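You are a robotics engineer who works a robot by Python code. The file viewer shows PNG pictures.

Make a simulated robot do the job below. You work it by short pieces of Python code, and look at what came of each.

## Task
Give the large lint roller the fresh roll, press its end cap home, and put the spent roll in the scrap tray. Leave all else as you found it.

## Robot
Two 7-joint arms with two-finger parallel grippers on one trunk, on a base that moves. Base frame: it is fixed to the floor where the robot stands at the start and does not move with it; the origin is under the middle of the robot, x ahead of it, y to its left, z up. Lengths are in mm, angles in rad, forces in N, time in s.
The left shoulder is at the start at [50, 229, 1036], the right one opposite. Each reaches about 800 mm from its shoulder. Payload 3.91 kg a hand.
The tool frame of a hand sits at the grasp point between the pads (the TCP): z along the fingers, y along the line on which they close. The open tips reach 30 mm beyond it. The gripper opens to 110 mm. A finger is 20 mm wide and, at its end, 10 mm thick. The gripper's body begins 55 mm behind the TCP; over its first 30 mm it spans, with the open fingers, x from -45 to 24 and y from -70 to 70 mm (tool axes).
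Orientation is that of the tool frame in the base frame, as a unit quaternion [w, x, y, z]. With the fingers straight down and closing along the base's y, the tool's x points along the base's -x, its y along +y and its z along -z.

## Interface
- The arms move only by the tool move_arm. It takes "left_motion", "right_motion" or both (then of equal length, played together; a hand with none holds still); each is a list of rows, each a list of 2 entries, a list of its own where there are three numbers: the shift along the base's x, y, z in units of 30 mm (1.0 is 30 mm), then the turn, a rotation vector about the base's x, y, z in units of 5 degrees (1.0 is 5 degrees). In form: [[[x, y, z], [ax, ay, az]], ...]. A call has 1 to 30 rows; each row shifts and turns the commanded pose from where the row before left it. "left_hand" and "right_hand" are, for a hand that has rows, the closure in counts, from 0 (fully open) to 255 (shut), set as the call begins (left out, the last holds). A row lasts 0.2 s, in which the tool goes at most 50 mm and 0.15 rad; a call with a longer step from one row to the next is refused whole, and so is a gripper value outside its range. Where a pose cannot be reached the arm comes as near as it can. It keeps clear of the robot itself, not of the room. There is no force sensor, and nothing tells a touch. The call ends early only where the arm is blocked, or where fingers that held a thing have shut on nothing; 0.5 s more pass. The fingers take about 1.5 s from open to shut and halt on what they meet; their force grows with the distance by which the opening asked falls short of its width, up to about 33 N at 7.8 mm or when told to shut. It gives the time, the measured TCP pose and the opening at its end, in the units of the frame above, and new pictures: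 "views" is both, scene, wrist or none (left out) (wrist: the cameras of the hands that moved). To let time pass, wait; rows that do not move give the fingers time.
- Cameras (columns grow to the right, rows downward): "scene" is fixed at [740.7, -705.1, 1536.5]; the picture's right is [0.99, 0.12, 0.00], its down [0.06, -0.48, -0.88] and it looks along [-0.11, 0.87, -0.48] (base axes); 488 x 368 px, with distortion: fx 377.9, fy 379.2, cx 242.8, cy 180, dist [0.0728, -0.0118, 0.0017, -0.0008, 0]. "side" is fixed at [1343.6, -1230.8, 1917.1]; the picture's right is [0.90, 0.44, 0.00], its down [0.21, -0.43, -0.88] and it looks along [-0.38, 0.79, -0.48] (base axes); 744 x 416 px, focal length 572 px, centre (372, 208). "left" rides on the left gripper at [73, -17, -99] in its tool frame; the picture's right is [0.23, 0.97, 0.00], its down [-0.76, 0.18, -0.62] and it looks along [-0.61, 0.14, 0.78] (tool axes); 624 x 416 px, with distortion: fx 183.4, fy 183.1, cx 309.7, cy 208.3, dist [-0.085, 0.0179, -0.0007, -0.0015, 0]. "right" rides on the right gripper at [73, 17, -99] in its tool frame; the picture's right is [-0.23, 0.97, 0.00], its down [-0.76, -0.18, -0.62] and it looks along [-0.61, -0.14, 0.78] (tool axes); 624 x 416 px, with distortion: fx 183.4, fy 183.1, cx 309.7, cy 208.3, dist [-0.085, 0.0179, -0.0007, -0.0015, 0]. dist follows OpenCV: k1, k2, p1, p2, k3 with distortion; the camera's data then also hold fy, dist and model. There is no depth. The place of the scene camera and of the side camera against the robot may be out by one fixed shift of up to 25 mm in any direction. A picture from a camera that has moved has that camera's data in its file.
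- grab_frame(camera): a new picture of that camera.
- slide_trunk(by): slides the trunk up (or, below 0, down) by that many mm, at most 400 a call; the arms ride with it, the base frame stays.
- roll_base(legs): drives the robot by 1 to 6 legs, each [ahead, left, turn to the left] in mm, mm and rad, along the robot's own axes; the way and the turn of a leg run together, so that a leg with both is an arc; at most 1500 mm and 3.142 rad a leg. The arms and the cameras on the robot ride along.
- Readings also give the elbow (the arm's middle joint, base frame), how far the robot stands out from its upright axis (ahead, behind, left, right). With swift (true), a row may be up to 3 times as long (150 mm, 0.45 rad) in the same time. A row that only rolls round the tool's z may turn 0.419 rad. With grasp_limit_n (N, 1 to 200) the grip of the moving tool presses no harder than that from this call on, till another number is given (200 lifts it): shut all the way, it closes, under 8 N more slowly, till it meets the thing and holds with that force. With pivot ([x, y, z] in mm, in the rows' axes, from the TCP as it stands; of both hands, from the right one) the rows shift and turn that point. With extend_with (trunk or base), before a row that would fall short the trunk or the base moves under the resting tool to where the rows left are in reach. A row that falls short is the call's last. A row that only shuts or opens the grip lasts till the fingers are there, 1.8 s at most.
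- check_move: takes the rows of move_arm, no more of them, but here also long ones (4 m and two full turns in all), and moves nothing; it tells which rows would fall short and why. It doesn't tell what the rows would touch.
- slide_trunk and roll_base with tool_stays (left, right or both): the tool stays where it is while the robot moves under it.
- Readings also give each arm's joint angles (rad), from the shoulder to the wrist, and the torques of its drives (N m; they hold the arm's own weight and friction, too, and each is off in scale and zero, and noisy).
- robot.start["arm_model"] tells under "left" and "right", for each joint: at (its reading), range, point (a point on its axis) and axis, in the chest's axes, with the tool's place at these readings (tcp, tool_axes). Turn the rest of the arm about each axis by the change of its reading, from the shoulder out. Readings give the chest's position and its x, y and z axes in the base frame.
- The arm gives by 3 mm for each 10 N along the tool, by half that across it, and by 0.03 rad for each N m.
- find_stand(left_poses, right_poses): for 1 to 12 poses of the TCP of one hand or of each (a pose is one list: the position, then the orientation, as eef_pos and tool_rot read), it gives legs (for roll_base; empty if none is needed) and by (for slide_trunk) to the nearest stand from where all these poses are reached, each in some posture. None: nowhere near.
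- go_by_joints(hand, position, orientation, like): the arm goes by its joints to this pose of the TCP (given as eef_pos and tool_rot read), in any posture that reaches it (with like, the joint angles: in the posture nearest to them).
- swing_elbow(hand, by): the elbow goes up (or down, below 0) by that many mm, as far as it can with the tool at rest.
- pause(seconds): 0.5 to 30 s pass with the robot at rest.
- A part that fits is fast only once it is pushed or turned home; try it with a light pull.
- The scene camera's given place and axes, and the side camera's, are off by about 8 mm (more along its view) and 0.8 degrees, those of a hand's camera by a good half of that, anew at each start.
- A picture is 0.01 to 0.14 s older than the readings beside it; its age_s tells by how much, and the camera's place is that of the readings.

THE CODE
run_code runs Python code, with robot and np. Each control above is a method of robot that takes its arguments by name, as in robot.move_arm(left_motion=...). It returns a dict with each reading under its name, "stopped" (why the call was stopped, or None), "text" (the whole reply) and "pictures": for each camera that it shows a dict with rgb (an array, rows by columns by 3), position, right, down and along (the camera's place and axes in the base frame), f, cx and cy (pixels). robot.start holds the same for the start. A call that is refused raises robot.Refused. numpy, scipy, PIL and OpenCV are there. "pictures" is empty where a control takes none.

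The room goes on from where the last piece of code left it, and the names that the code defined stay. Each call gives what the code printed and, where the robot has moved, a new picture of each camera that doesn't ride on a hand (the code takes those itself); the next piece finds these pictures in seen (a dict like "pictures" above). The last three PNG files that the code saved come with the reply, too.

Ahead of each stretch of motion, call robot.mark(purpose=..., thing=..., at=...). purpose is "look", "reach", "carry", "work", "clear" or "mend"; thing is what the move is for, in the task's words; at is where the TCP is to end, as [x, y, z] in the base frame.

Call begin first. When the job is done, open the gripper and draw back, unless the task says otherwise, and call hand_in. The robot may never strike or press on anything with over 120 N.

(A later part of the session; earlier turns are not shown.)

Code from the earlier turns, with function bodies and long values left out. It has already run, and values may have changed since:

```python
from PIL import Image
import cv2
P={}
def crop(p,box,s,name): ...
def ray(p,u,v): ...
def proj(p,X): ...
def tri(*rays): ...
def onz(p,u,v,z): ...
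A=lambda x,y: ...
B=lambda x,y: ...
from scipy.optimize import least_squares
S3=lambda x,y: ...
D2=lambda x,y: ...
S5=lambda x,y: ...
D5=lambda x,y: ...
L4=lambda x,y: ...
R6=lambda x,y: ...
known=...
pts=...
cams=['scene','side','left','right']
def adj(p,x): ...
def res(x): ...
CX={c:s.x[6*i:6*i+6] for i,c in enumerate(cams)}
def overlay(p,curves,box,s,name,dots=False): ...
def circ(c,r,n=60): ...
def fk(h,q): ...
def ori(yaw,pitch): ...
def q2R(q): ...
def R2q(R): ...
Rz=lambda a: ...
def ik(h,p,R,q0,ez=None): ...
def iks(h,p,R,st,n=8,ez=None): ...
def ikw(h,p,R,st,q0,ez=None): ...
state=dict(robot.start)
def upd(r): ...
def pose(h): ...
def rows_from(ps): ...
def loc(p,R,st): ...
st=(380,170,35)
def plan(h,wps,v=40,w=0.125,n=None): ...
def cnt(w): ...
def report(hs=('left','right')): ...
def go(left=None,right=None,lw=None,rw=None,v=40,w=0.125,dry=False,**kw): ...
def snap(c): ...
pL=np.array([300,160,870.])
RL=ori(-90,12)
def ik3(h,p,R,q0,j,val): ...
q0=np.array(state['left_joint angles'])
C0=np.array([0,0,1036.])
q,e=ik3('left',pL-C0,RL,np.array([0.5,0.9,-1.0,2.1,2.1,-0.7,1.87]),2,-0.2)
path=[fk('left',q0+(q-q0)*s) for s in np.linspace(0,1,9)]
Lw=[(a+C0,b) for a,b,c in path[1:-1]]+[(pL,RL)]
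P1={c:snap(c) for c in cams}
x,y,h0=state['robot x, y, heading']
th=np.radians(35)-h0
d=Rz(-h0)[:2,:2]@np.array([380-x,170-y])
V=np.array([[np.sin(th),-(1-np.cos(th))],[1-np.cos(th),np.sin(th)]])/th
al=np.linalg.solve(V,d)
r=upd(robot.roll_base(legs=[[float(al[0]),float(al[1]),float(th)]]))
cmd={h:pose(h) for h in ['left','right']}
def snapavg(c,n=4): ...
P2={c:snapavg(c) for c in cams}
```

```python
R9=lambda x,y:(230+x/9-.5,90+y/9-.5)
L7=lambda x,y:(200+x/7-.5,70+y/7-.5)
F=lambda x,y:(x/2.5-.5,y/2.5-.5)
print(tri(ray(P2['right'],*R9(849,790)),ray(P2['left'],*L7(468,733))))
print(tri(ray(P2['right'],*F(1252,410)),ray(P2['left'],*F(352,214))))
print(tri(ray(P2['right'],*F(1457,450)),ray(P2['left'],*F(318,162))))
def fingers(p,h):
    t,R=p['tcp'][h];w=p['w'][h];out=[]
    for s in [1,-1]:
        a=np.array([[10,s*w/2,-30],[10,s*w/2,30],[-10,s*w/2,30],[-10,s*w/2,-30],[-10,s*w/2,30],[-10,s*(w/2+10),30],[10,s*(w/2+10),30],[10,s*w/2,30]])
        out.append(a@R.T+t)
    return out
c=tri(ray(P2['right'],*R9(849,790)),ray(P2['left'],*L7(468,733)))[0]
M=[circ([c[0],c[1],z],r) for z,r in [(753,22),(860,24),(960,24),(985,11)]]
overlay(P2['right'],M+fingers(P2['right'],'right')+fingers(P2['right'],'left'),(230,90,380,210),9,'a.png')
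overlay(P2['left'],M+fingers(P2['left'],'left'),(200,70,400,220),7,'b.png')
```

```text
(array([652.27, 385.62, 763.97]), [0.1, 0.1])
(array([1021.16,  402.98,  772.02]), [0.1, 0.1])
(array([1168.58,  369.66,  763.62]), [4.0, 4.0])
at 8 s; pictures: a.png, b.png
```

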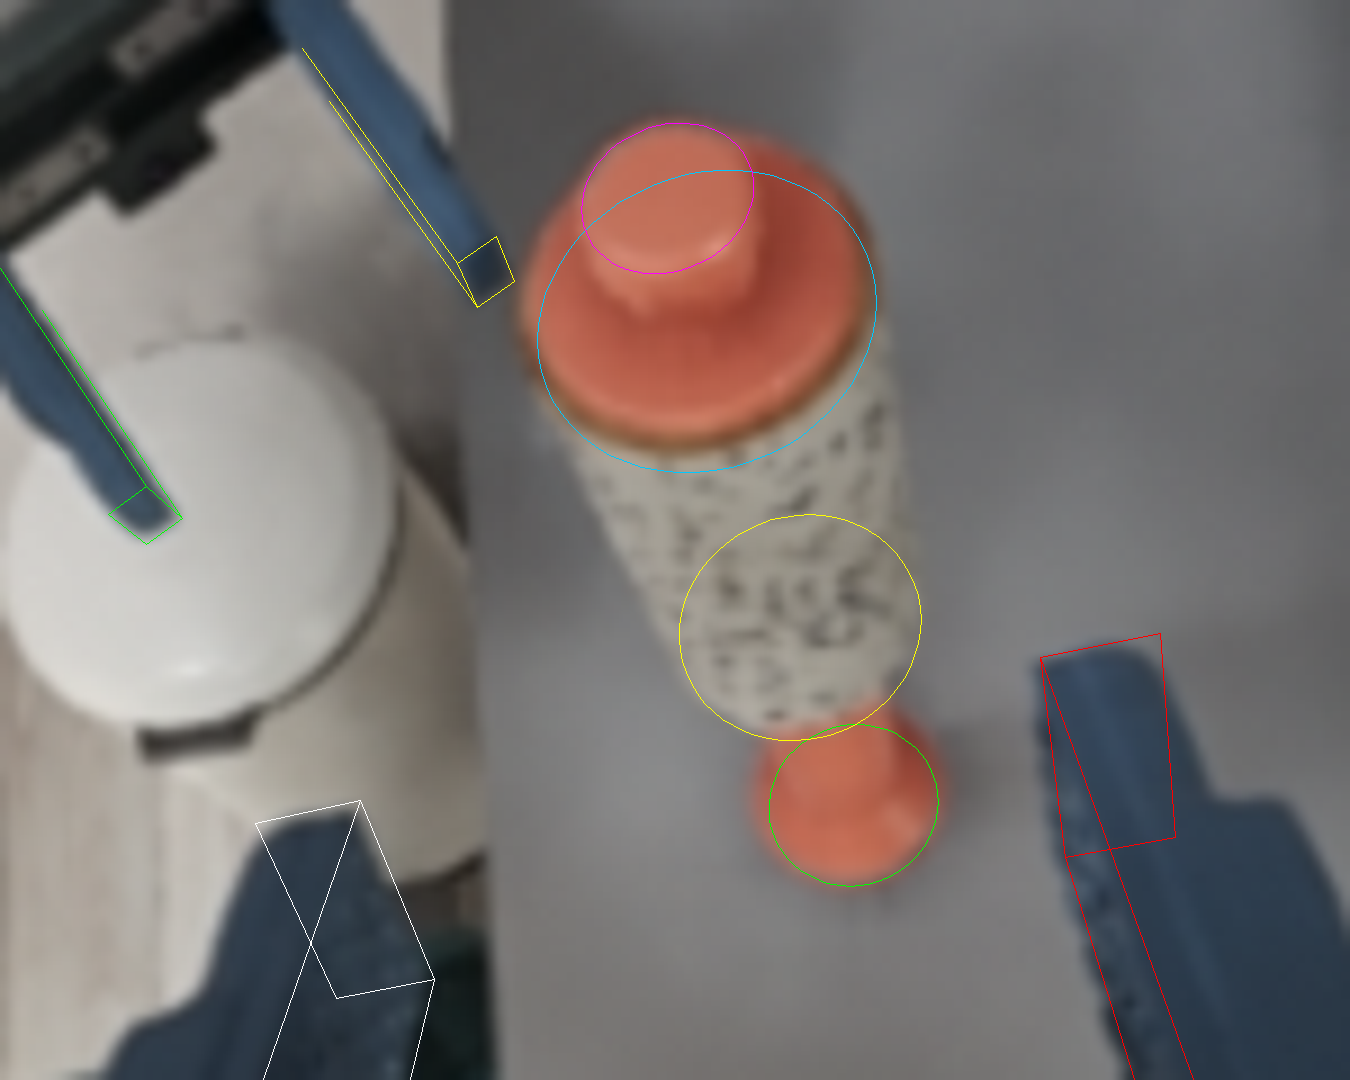

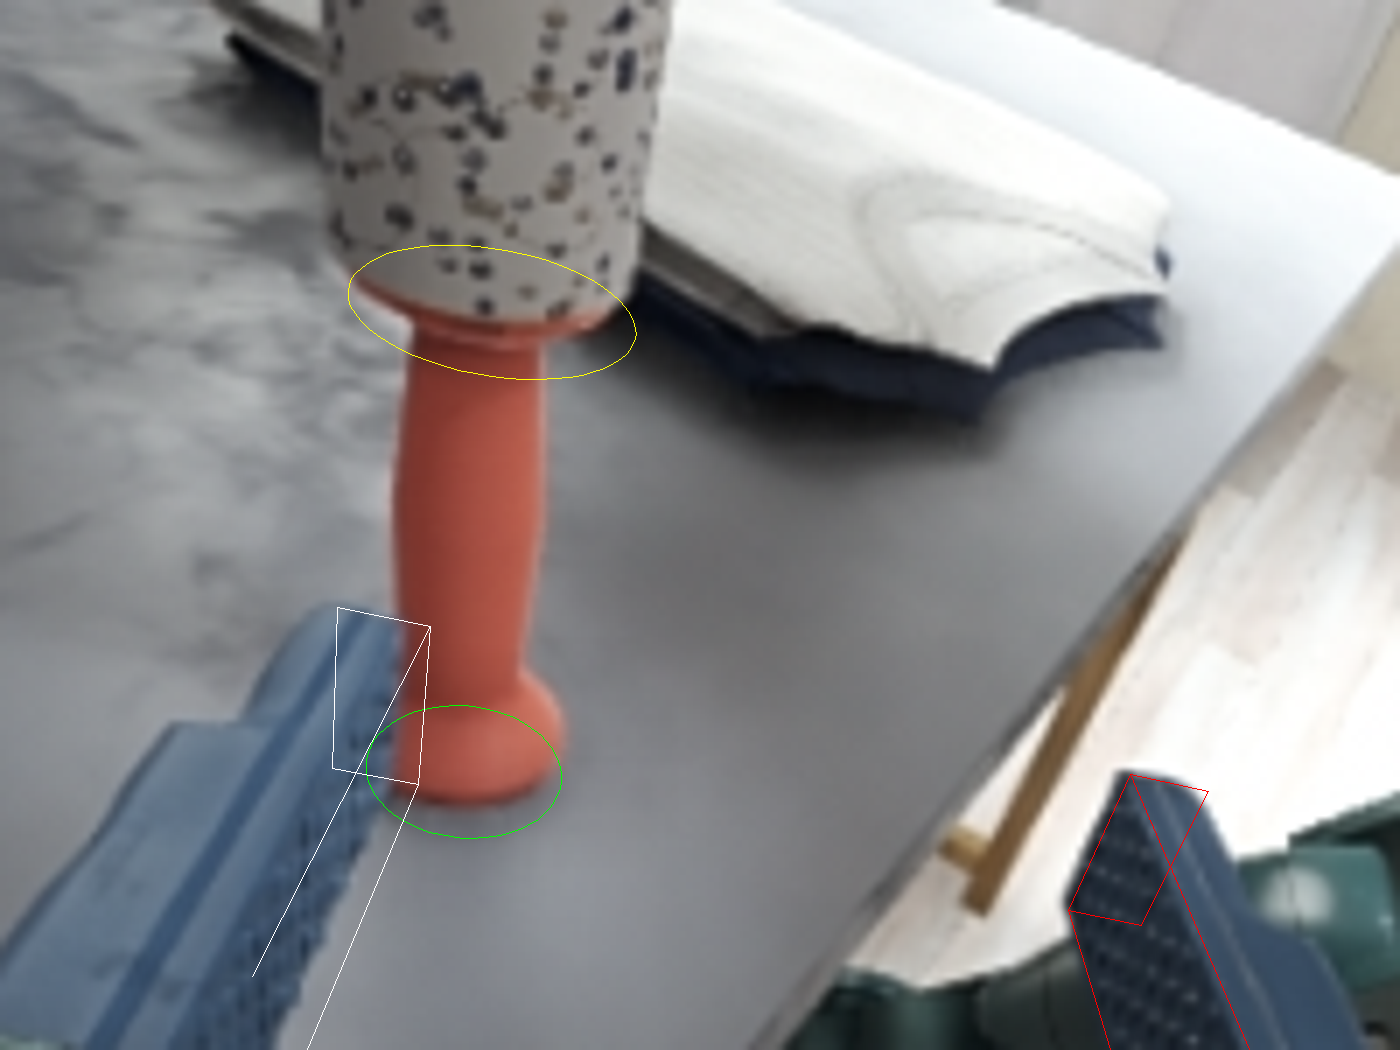

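```python
for c in cams:
    P[c]['tcp']={h:(np.array(robot.start[h+'_eef_pos']),q2R(robot.start[h+'_tool_rot'])) for h in ['left','right']};P[c]['w']={'left':110,'right':110};P[c]['cam']=c
NOM={'left':(np.array([72.6,-16.8,-98.9]),np.array([[0.2252,0.9743,0],[-0.7623,0.1763,-0.6227],[-0.6067,0.1402,0.7825]]).T),
     'right':(np.array([72.6,16.8,-98.9]),np.array([[-0.2252,0.9743,0],[-0.7623,-0.1763,-0.6227],[-0.6067,-0.1402,0.7825]]).T)}
def cor(p,X=None):
    X=CX if X is None else X;c=p['cam'];x=X[c]
    if c in NOM:
        R=p['tcp'][c][1];return adj(p,np.concatenate([R@x[:3],R@x[3:]]))
    return adj(p,x)
def tp(p,h,v):t,R=p['tcp'][h];return R@np.array(v,float)+t
KN=[(P[c],X,o[c],1.0) for X,o in known for c in o]
pl,pr=P2['left'],P2['right']
KN+=[(pl,tp(pl,'left',[9.5,-40,29.5]),L7(402,622),.7),(pl,tp(pl,'left',[9.5,40,29.5]),L7(1118,771),.7),(pl,tp(pl,'left',[-9.5,40,29.5]),L7(1065,905),.9),(pl,tp(pl,'left',[-9.5,-40,29.5]),L7(394,785),1.2),
(P['left'],tp(P['left'],'left',[9.5,-55,29.5]),L4(549,619),.8),(P['left'],tp(P['left'],'left',[9.5,55,29.5]),L4(1107,733),.8),(P['left'],tp(P['left'],'left',[-9.5,55,29.5]),L4(1070,806),.9),(P['left'],tp(P['left'],'left',[-9.5,-55,29.5]),L4(551,706),.9),
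(pr,tp(pr,'right',[9.5,30.1,29.5]),R9(1033,664),.7),(pr,tp(pr,'right',[9.5,-30.1,29.5]),R9(356,810),.7),(pr,tp(pr,'right',[-9.5,-30.1,29.5]),R9(426,978),1),
(pr,tp(pr,'left',[0,44.5,29.5]),R9(149,514),.7),(pr,tp(pr,'left',[0,-44.5,29.5]),R9(483,268),.7)]
PT={n:[(P[c],uv,.8) for c,uv in o.items()] for n,o in pts.items()}
PT['foot']+=[(pr,R9(849,790),.7),(pl,L7(468,733),.7)]
PT['knob']+=[(pr,R9(668,196),.6)]
PT['tabFL']+=[(pr,F(691,66),.7)]
PT['tanFL']+=[(pr,F(1250,409),1),(pl,F(352,215),1)]
PT['tanNL']+=[(pr,F(1300,551),1),(pl,F(466,187),1)]
PT['ftop']+=[(pl,F(243,9),1)]
PT['blkFL']+=[(pr,F(952,108),1)];PT['blkFR']+=[(pr,F(1076,85),1)];PT['blkNR']+=[(pr,F(1129,241),1),(pl,F(93,255),1.2)];PT['blkNL']+=[(pr,F(992,261),1),(pl,F(213,346),1.2)]
PT['tabNL']=[(pl,F(1013,243),1),(P['right'],F(689,500),1)]
SIL=[(pl,L7(323,100)),(pl,L7(326,220)),(pl,L7(672,10)),(pl,L7(648,190)),(pl,F(611,20)),(pl,F(747,130)),(pr,R9(560,425)),(pr,R9(672,660)),(pr,R9(893,360)),(pr,R9(922,590))]
def axd(o,d,c):
    n=np.array([-d[1],d[0]]);return abs(n@(c[:2]-o[:2]))/np.linalg.norm(n)
def BA():
    global CX,PX,AX
    names=list(PT)
    x0=np.concatenate([np.zeros(24),[652,385,25]]+[tri(*[ray(p,*uv) for p,uv,_ in PT[n]])[0] for n in names])
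    def res(x):
        X={c:x[6*i:6*i+6] for i,c in enumerate(cams)};r=[];ch={}
        def cc(p):
            if id(p) not in ch:ch[id(p)]=cor(p,X)
            return ch[id(p)]
        for p,Xk,uv,sg in KN:r+=list((proj(cc(p),Xk)[0]-uv)/sg)
        for j,n in enumerate(names):
            Y=x[27+3*j:30+3*j]
            for p,uv,sg in PT[n]:r+=list((proj(cc(p),Y)[0]-uv)/sg)
            if n in('foot','knob'):r+=list((Y[:2]-x[24:26])/.5)
        for p,uv in SIL:r.append((axd(*ray(cc(p),*uv),x[24:26])-x[26])/.8)
        for i,c in enumerate(cams):
            r+=list(x[6*i:6*i+3]/(14 if i<2 else 3));r+=list(x[6*i+3:6*i+6]/(0.01 if i<2 else .006))
        return np.array(r)
    s=least_squares(res,x0,x_scale='jac',loss='soft_l1',f_scale=2)
    CX={c:s.x[6*i:6*i+6] for i,c in enumerate(cams)};PX={n:s.x[27+3*j:30+3*j] for j,n in enumerate(names)};AX=s.x[24:27]
    print('cost',s.cost,len(s.fun),'axis',AX)
    for c in cams:print(c,CX[c][:3],np.degrees(CX[c][3:]))
    for n in names:print(n,PX[n])
BA()
def hgt(p,uv,c,r=0):
    o,d=ray(cor(p),*uv);a=d[:2]@d[:2];b=d[:2]@(o[:2]-c[:2]);cc=(o[:2]-c[:2])@(o[:2]-c[:2])-r*r
    t=(-b-np.sqrt(max(0,b*b-a*cc)))/a;return round(float((o+d*t)[2]),1),round(axd(o,d,c),1)
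for uv in [(410,335),(541,355),(393,480),(547,480),(394,560),(540,560),(522,665),(566,735)]:print(uv,hgt(pl,L7(*uv),AX))
print('roll bottom',hgt(pl,L7(490,322),AX,AX[2]),'flange bottom',hgt(pl,L7(490,350),AX,23),'foot bottom',hgt(pl,L7(470,806),AX,22))
print('roll top',hgt(pr,R9(720,450),AX,AX[2]),'cap edge',hgt(pr,R9(715,418),AX,22))
```

```text
cost 29.02193283609945 184 axis [653.29 384.76  24.91]
scene [ -9.51 -15.77   2.74] [ 0.01 -0.62 -0.19]
side [-7.15 -0.8   0.62] [ 0.23 -0.02  0.19]
left [-0.9   2.06  1.16] [-0.08 -0.27  0.35]
right [ 1.17  0.69 -1.14] [-0.01 -0.25 -0.1 ]
foot [653.07 384.6  761.21]
knob [653.29 384.71 986.68]
ftop [1173.5   366.43  862.23]
tabFL [501.18 898.19 758.82]
tanFL [1026.21  401.14  768.33]
blkNR [933.23 549.4  793.91]
blkNL [817.02 538.54 795.11]
blkFL [798.29 727.81 789.  ]
blkFR [914.34 735.01 792.93]
tanNL [1046.48  285.07  767.35]
tanNR [1231.57  315.73  767.68]
shelf [1030.46   67.89 1201.2 ]
shelf2 [1030.76   72.24 1450.87]
collar [659.12 133.08 780.46]
tabNL [ 654.35 -495.84  755.05]
(410, 335) (851.0, np.float64(11.8))
(541, 355) (850.5, np.float64(10.6))
(393, 480) (822.8, np.float64(14.5))
(547, 480) (826.4, np.float64(13.8))
(394, 560) (805.2, np.float64(14.3))
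(540, 560) (808.6, np.float64(13.9))
(522, 665) (781.7, np.float64(12.3))
(566, 735) (764.4, np.float64(23.4))
roll bottom (866.7, np.float64(1.5)) flange bottom (861.3, np.float64(1.8)) foot bottom (759.4, np.float64(3.1))
roll top (967.3, np.float64(3.8)) cap edge (970.3, np.float64(3.0))
at 8 s; pictures: none, as the robot has not moved
```

```python
def hd(y):return np.array([np.cos(np.radians(y)),np.sin(np.radians(y)),0])
def ax(z):return np.array([AX[0],AX[1],z])
RLg=ori(-55,10);pLg=ax(815)-8*RLg[:,2]
Rc=ori(100,45)
robot.mark(purpose='reach',thing='lint roller handle',at=pLg.tolist())
r=go(left=[(pLg-70*RLg[:,2]+[0,0,4],RLg),(pLg,RLg)],right=[(ax(1030)-50*hd(100),Rc)],v=25,rw=50)
P3={c:snapavg(c) for c in ['left','right']}
M=[circ(ax(z),r) for z,r in [(759,23),(815,14.2),(866.5,25),(967,25),(986.7,11)]]
overlay(cor(P3['right']),M+fingers(P3['right'],'left'),(230,90,380,210),9,'a.png')
overlay(cor(P3['left']),M+fingers(P3['left'],'left'),(200,0,420,250),5,'b.png')
```

```text
left [649.6 392.1 816.2] err [ 0.83  0.89 -0.19] rot err deg [ 0.27  0.03 -0.36] w 80.0 
   q [0.351, 0.75, -0.735, 2.032, 1.953, -0.791, 1.97] elbow [248.6, 599.5, 816.8] 
   tq [6.87, 2.66, 4.04, 3.61, 0.59, 0.4, 0.07]
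right [ 662.5  335.3 1029.5] err [ 0.53 -0.22 -0.5 ] rot err deg [-0.2  -0.   -0.07] w 50.2 
   q [2.51, 0.764, -2.009, 2.353, -1.199, 0.588, 0.4] elbow [783.0, -75.5, 1220.0] 
   tq [7.25, -2.06, 3.73, -2.4, -0.15, -0.94, 0.19]
t 9.7 chest [378.3, 165.5, 1036.0] stopped None
code5:15: RuntimeWarning: invalid value encountered in cast
  else: cv2.polylines(im,[uv.astype(np.int32)],False,cols[i%6],1)
at 10 s; pictures: scene, side, a.png, b.png
```

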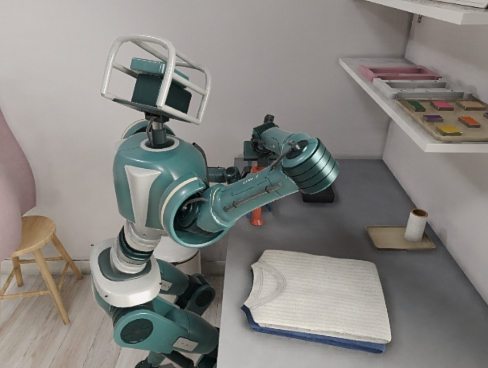

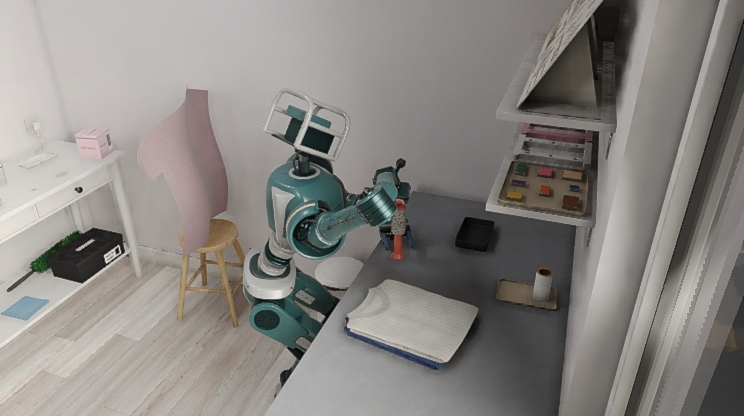

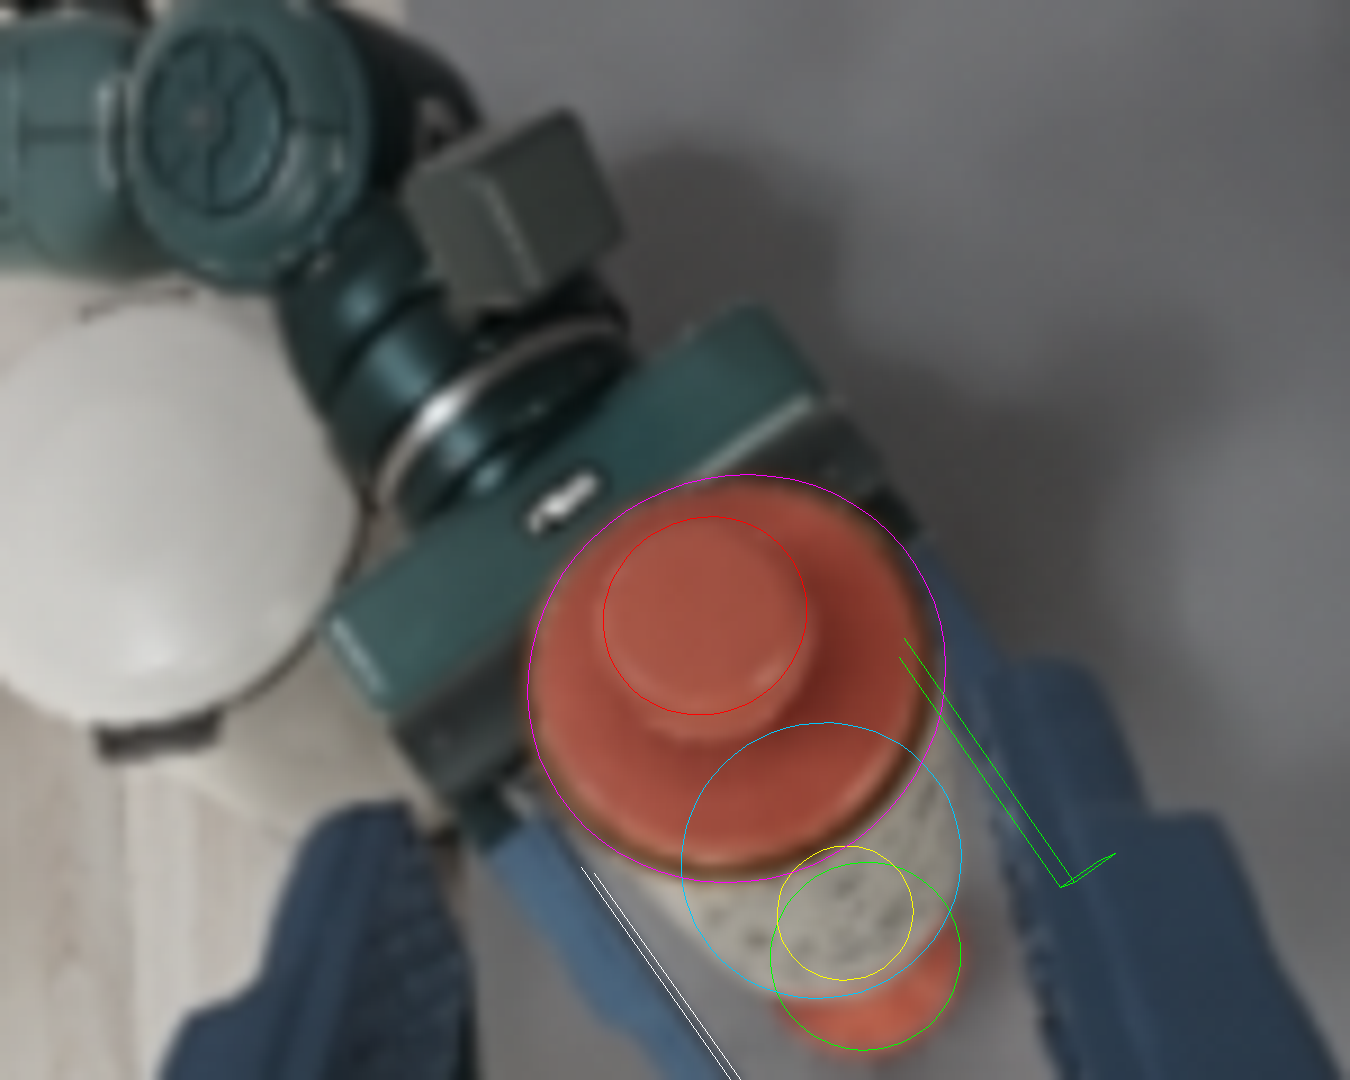

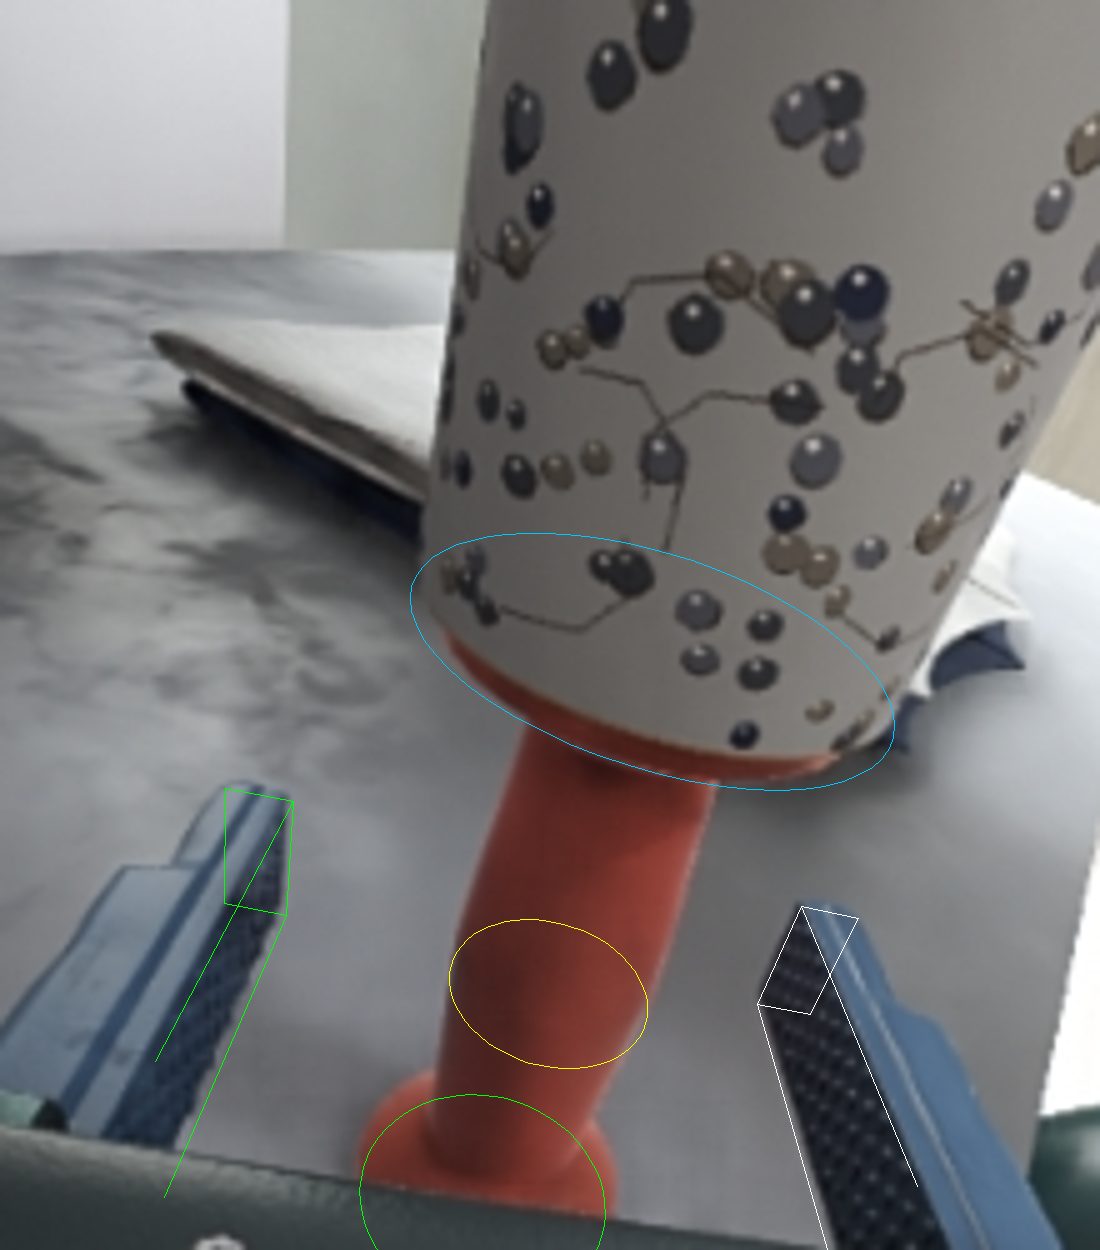

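```python
L5=lambda x,y:(200+x/5-.5,y/5-.5)
pl3,pr3=P3['left'],P3['right']
PT['knob']+=[(pr3,R9(706,617),.5)];PT['foot']+=[(pl3,L5(487,1178),1),(pr3,R9(866,958),1)]
SIL+=[(pl3,L5(489,5)),(pl3,L5(456,260)),(pl3,L5(422,520)),(pl3,L5(1027,462)),(pl3,L5(900,703)),(pr3,R9(640,900)),(pr3,R9(955,800))]
BA()
for uv in [(526,728),(720,783),(455,930),(660,990),(440,1050),(605,1095)]:print(uv,hgt(pl3,L5(*uv),AX))
print('roll bottom',hgt(pl3,L5(660,741),AX,AX[2]),hgt(pl,L7(490,322),AX,AX[2]),'roll top',hgt(pr,R9(720,450),AX,AX[2]),'cap edge',hgt(pr,R9(715,418),AX,22))
print('offset in tool',RLg.T@(ax(815)-pose('left')[0]))
```

```text
cost 33.108147421785944 197 axis [653.69 383.97  24.85]
scene [ -9.61 -15.87   2.8 ] [ 0.02 -0.64 -0.2 ]
side [-7.65 -0.83  0.62] [ 0.24 -0.03  0.18]
left [-0.88  2.13  0.88] [-0.12 -0.24  0.39]
right [ 1.15  0.83 -1.09] [-0.03 -0.25 -0.07]
foot [653.56 383.92 761.79]
knob [653.76 384.04 987.68]
ftop [1173.53  366.    862.79]
tabFL [501.44 898.66 758.73]
tanFL [1026.19  400.86  768.71]
blkNR [933.35 549.2  794.24]
blkNL [817.18 538.41 795.33]
blkFL [798.5  727.2  789.48]
blkFR [914.48 734.5  793.3 ]
tanNL [1046.44  284.88  767.59]
tanNR [1231.6   315.37  768.17]
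shelf [1030.43   67.55 1201.51]
shelf2 [1030.68   71.86 1451.11]
collar [659.23 133.1  780.63]
tabNL [ 653.61 -495.35  755.68]
(526, 728) (852.9, np.float64(11.2))
(720, 783) (853.7, np.float64(11.2))
(455, 930) (821.6, np.float64(14.6))
(660, 990) (822.3, np.float64(14.4))
(440, 1050) (796.2, np.float64(13.4))
(605, 1095) (797.7, np.float64(13.2))
roll bottom (868.8, np.float64(3.4)) (866.4, np.float64(1.4)) roll top (968.6, np.float64(3.8)) cap edge (971.6, np.float64(2.9))
offset in tool [0.38 1.31 9.08]
at 10 s; pictures: none, as the robot has not moved
```

```python
def grip(h,w,shift=(0,0,0),n=1,**kw):
    rows=[[(np.array(shift)/30).tolist(),[0,0,0]]] if np.any(shift) else []
    rows+=[[[0,0,0],[0,0,0]]]*n
    r=upd(robot.move_arm(**{h+'_motion':rows,h+'_hand':cnt(w)},**kw))
    cmd[h]=(cmd[h][0]+np.array(shift),cmd[h][1]);report([h]);return r
robot.mark(purpose='reach',thing='lint roller handle',at=(pLg+1.3*RLg[:,1]).tolist())
grip('left',0,shift=1.3*RLg[:,1])
pC=ax(1003.5)-13.5*hd(100)
robot.mark(purpose='reach',thing='end cap',at=pC.tolist())
r=go(right=[(pC+[0,0,14]-10*hd(100),Rc),(pC,Rc)],v=15)
P4={c:snapavg(c) for c in cams}
M=[circ(ax(z),r) for z,r in [(759,23),(815,14.2),(867.5,24.8),(968,24.8),(987.7,11)]]
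overlay(cor(P4['right']),M+fingers(P4['right'],'right'),(240,130,390,250),9,'a.png')
overlay(cor(P4['left']),M[:3]+fingers(P4['left'],'left'),(200,0,420,250),4,'b.png')
crop(P4['side'],(360,160,440,270),9,'c.png')
```

```text
left [648.8 391.3 816.1] err [ 1.09  0.83 -0.29] rot err deg [ 0.01  0.07 -0.38] w 27.6 
   q [0.344, 0.754, -0.731, 2.037, 1.958, -0.789, 1.967] elbow [248.3, 598.7, 818.9] 
   tq [6.52, 2.44, 3.59, 3.97, 0.55, 0.35, 0.11]
t 11.3 chest [378.3, 165.6, 1036.0] stopped None
right [ 656.5  370.4 1003.3] err [ 0.46 -0.28 -0.2 ] rot err deg [-0.03  0.04 -0.15] w 50.2 
   q [2.485, 0.592, -2.093, 2.306, -1.356, 0.445, 0.553] elbow [782.4, -27.7, 1241.1] 
   tq [8.4, -0.41, 3.66, -2.07, -0.08, -0.8, 0.19]
t 12.9 chest [378.3, 165.6, 1035.9] stopped None
at 13 s; pictures: scene, side, a.png, b.png, c.png
```

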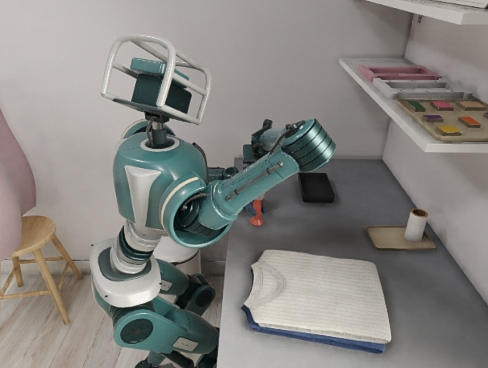

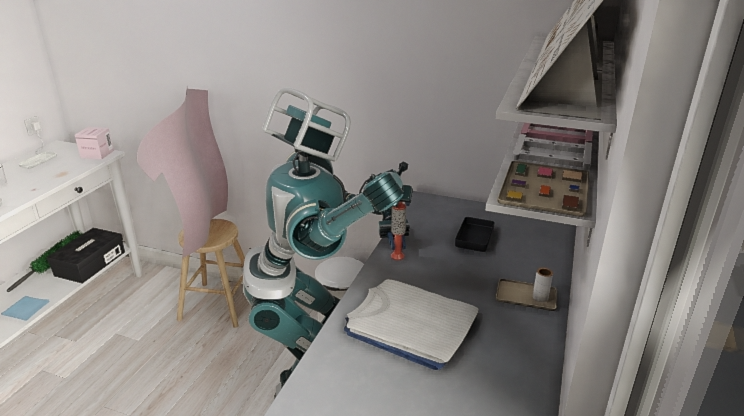

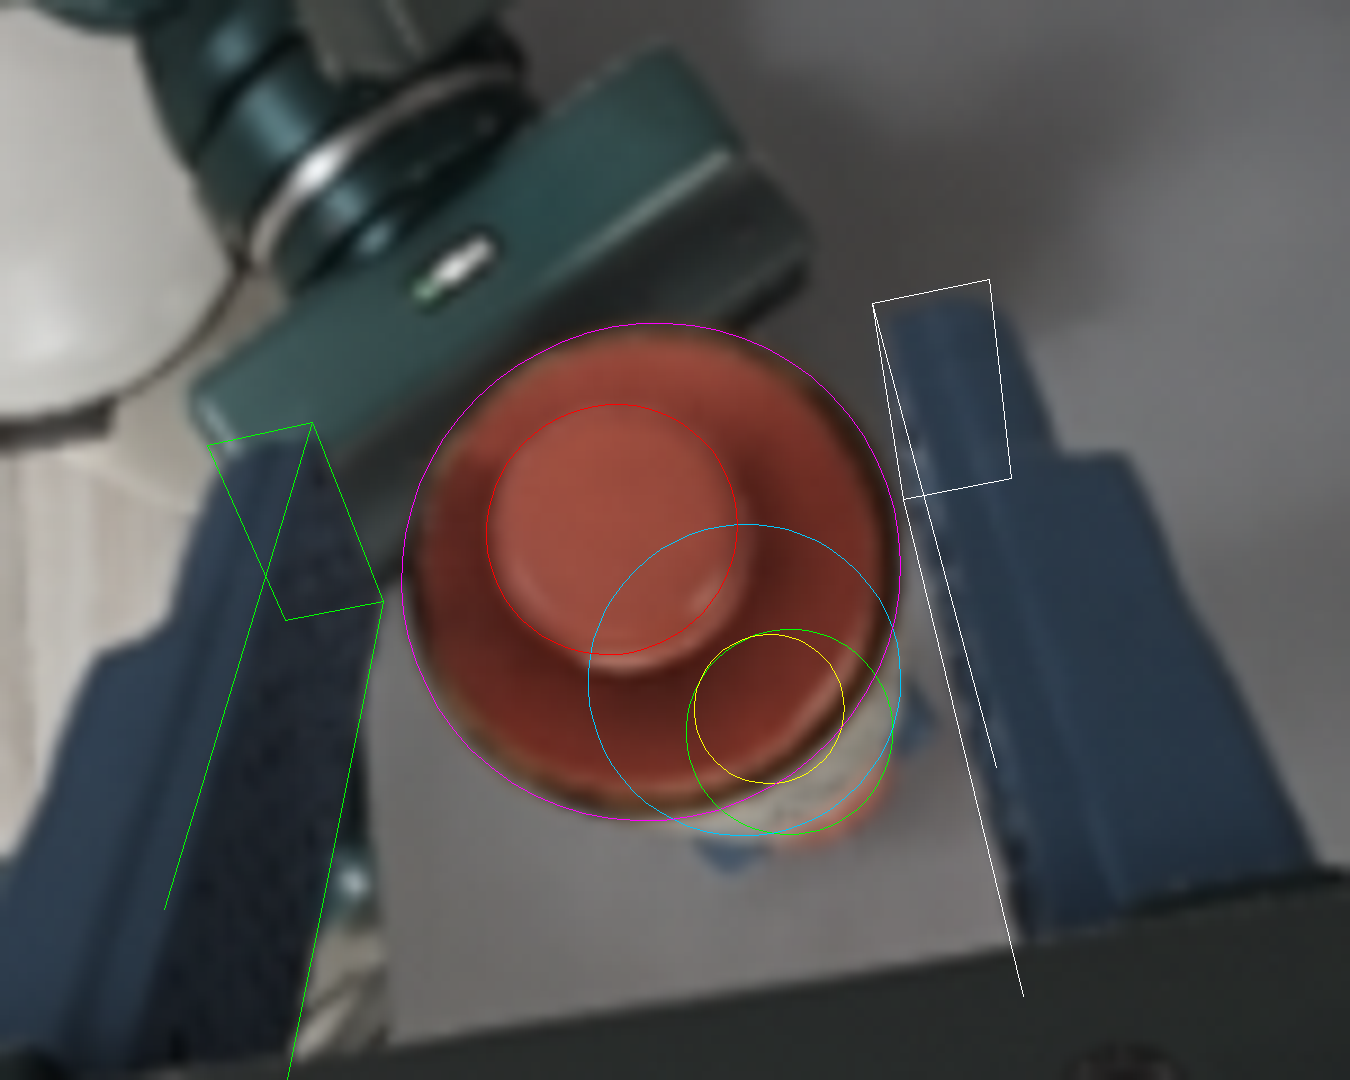

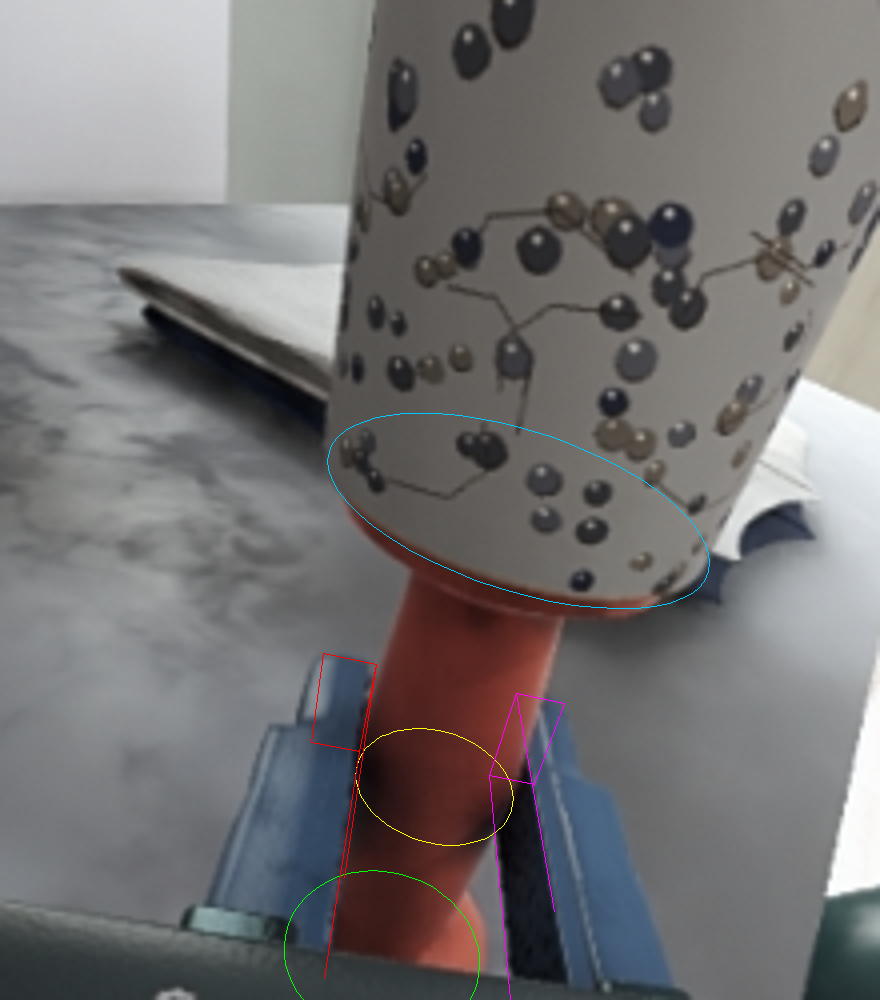

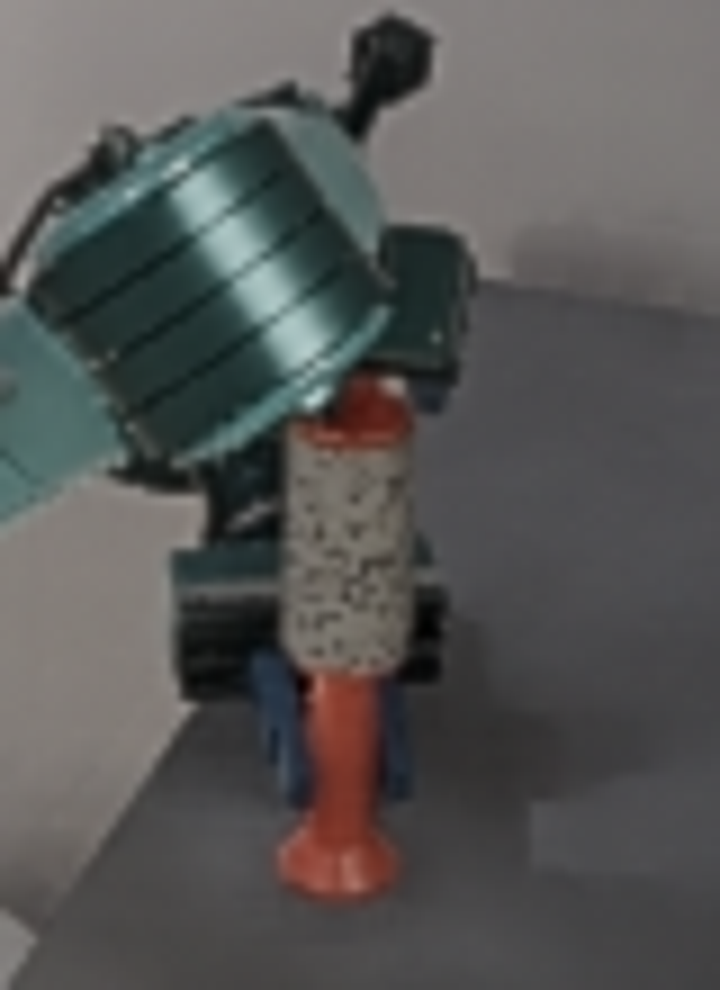

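```python
robot.mark(purpose='work',thing='end cap',at=(pC+[0,0,45]).tolist())
grip('right',0)
P5={c:snapavg(c) for c in ['left','right']}
assert 15<state['right_gripper_width']<27
r=go(right=[(pC+[0,0,45],Rc)],v=8);report(['left'])
P6={c:snapavg(c) for c in cams}
def multi(items,name):
    ims=[]
    for p,box,s in items:
        im=Image.fromarray(p['rgb']).crop(box);ims.append(im.resize((int(im.width*s),int(im.height*s)),Image.BICUBIC))
    o=Image.new('RGB',(sum(i.width for i in ims),max(i.height for i in ims)));x=0
    for i in ims:o.paste(i,(x,0));x+=i.width
    o.save(name)
multi([(P5['right'],(260,140,370,250),7),(P6['right'],(260,140,370,250),7)],'a.png')
multi([(P5['left'],(200,0,420,250),3),(P6['left'],(200,0,420,250),3)],'b.png')
multi([(P6['side'],(360,160,440,270),8),(P6['scene'],(220,125,300,235),8)],'c.png')
```

```text
right [ 656.4  370.3 1003.3] err [ 0.36 -0.38 -0.2 ] rot err deg [-0.03  0.04 -0.15] w 20.5 
   q [2.485, 0.592, -2.091, 2.306, -1.356, 0.445, 0.555] elbow [782.4, -27.7, 1241.1] 
   tq [8.72, 0.21, 3.69, -2.01, -0.12, -0.73, 0.15]
t 13.9 chest [378.3, 165.5, 1035.9] stopped None
right [ 656.4  370.4 1035.6] err [  0.36  -0.28 -12.9 ] rot err deg [-0.03  0.04 -0.15] w 0.0 
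   q [2.487, 0.63, -1.99, 2.258, -1.204, 0.553, 0.443] elbow [781.7, -37.1, 1238.0] 
   tq [7.83, -0.06, 3.95, -2.24, -0.01, -0.72, 0.08]
t 15.3 chest [378.3, 165.6, 1035.9] stopped stopped in row 6 (right hand): the held thing left the tool; the commanded pose is now the measured one
t: 15.3
left_eef_pos: [646.5, 389.7, 815.9]
left_tool_rot: [0.3, 0.678, -0.354, 0.57]
left_gripper_width: 27.6
left_joint angles: [0.339, 0.754, -0.731, 2.039, 1.96, -0.787, 1.965]
left_joint torques: [7.05, 2.29, 4.33, 4.1, 0.71, 0.46, 0.05]
left_elbow: [247.0, 601.2, 820.7]
right_eef_pos: [656.4, 370.4, 1035.6]
right_tool_rot: [-0.293, 0.595, 0.707, 0.246]
right_gripper_width: 0.0
right_joint angles: [2.487, 0.63, -1.99, 2.258, -1.204, 0.553, 0.443]
right_joint torques: [7.83, -0.06, 3.95, -2.24, -0.01, -0.72, 0.08]
right_elbow: [781.7, -37.1, 1238.0]
right joints allow a turn about the tool's z of: [3.84, -3.491]
trunk travel left (down, up): [-256.0, 247.0]
robot x, y, heading: [378.2, 168.8, 0.606]
stands out: [406.0, 295.0, 504.0, 465.0]
chest position: [378.3, 165.6, 1035.9]
chest axes: [[0.8207, 0.5713, 0.0], [-0.5713, 0.8207, 0.0], [0.0, 0.0, 1.0]]
stopped in row 6 (right hand): the held thing left the tool; the commanded pose is now the measured one
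left [646.5 389.7 815.9] err [-1.21 -0.77 -0.49] rot err deg [-0.27  0.04 -0.3 ] w 27.6 
   q [0.339, 0.754, -0.731, 2.039, 1.96, -0.787, 1.965] elbow [247.0, 601.2, 820.7] 
   tq [7.05, 2.29, 4.33, 4.1, 0.71, 0.46, 0.05]
t 15.3 chest [378.3, 165.6, 1035.9] stopped stopped in row 6 (right hand): the held thing left the tool; the commanded pose is now the measured one
at 15 s; pictures: scene, side, a.png, b.png, c.png
```

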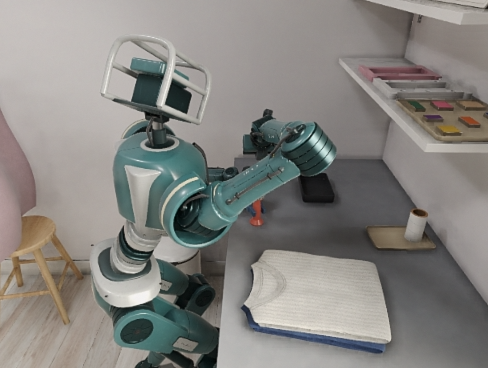

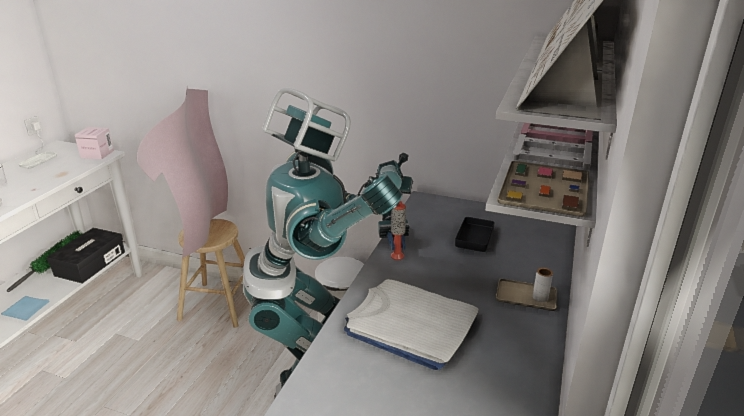

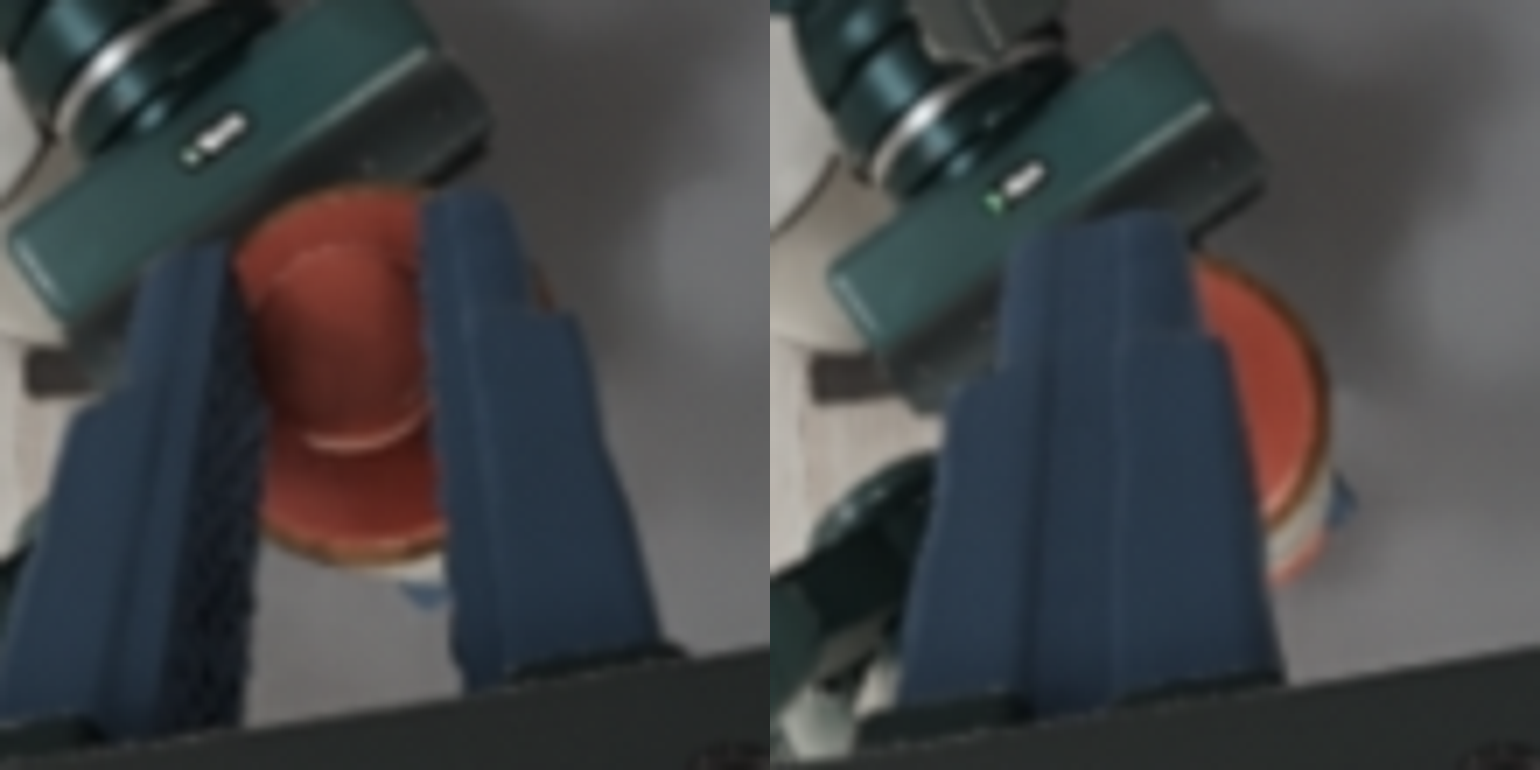

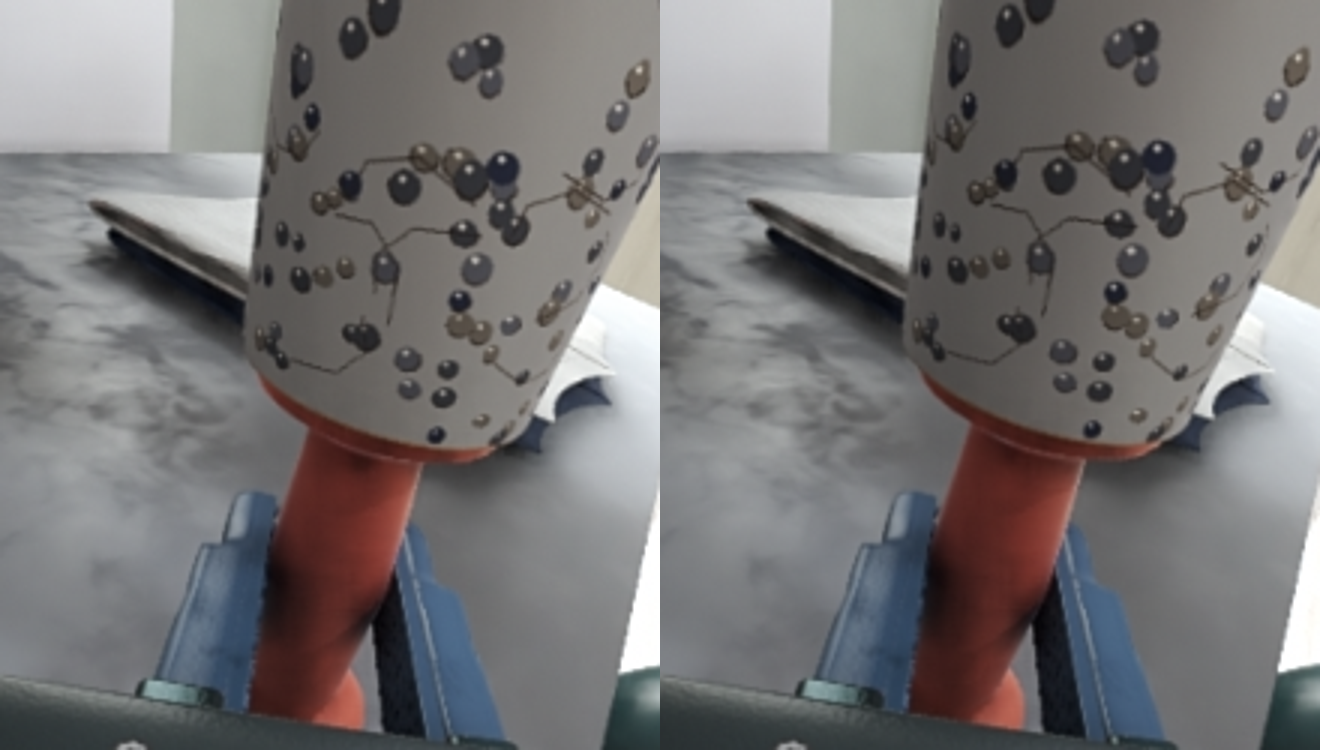

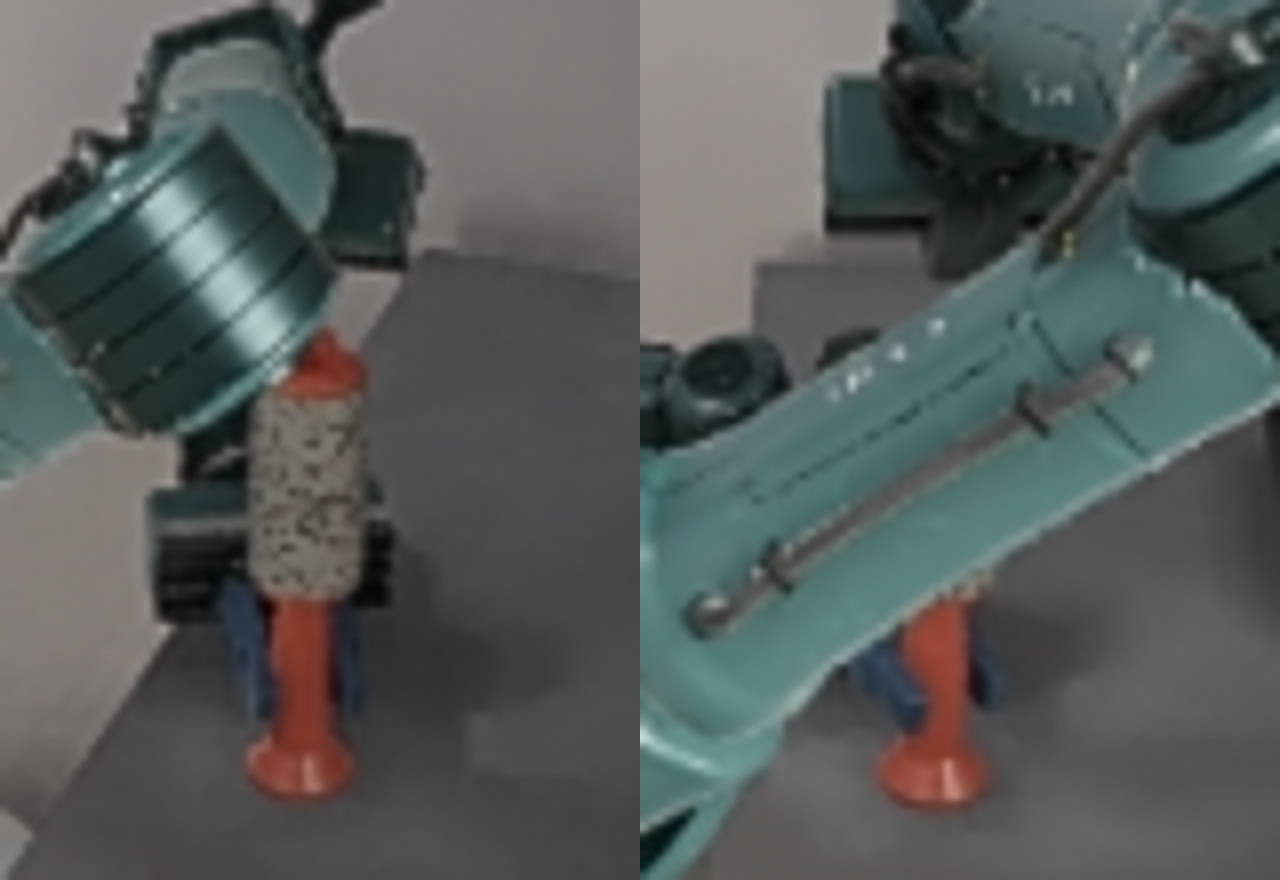

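```python
cmd['right']=pose('right')
def enh(p,box,s,g=1.0):
    a=p['rgb'][box[1]:box[3],box[0]:box[2]].astype(np.float32)
    a=cv2.resize(a,None,fx=s,fy=s,interpolation=cv2.INTER_CUBIC)
    a=a+g*(a-cv2.GaussianBlur(a,(0,0),s*1.5))
    return np.clip(a,0,255).astype(np.uint8)
Image.fromarray(np.hstack([enh(P2['right'],(280,95,335,150),14,2),enh(P3['right'],(285,138,340,193),14,2)])).save('a.png')
Image.fromarray(np.hstack([enh({'rgb':((P['scene']['rgb'].astype(float)+P1['scene']['rgb'])/2)},(245,158,270,183),24,1),enh({'rgb':((P['side']['rgb'].astype(float)+P1['side']['rgb'])/2)},(387,195,412,220),24,1)])).save('b.png')
Image.fromarray(np.hstack([enh(P4['right'],(275,155,350,230),10,2),enh(P5['right'],(275,155,350,230),10,2)])).save('c.png')
```

```text
at 15 s; pictures: a.png, b.png, c.png
```

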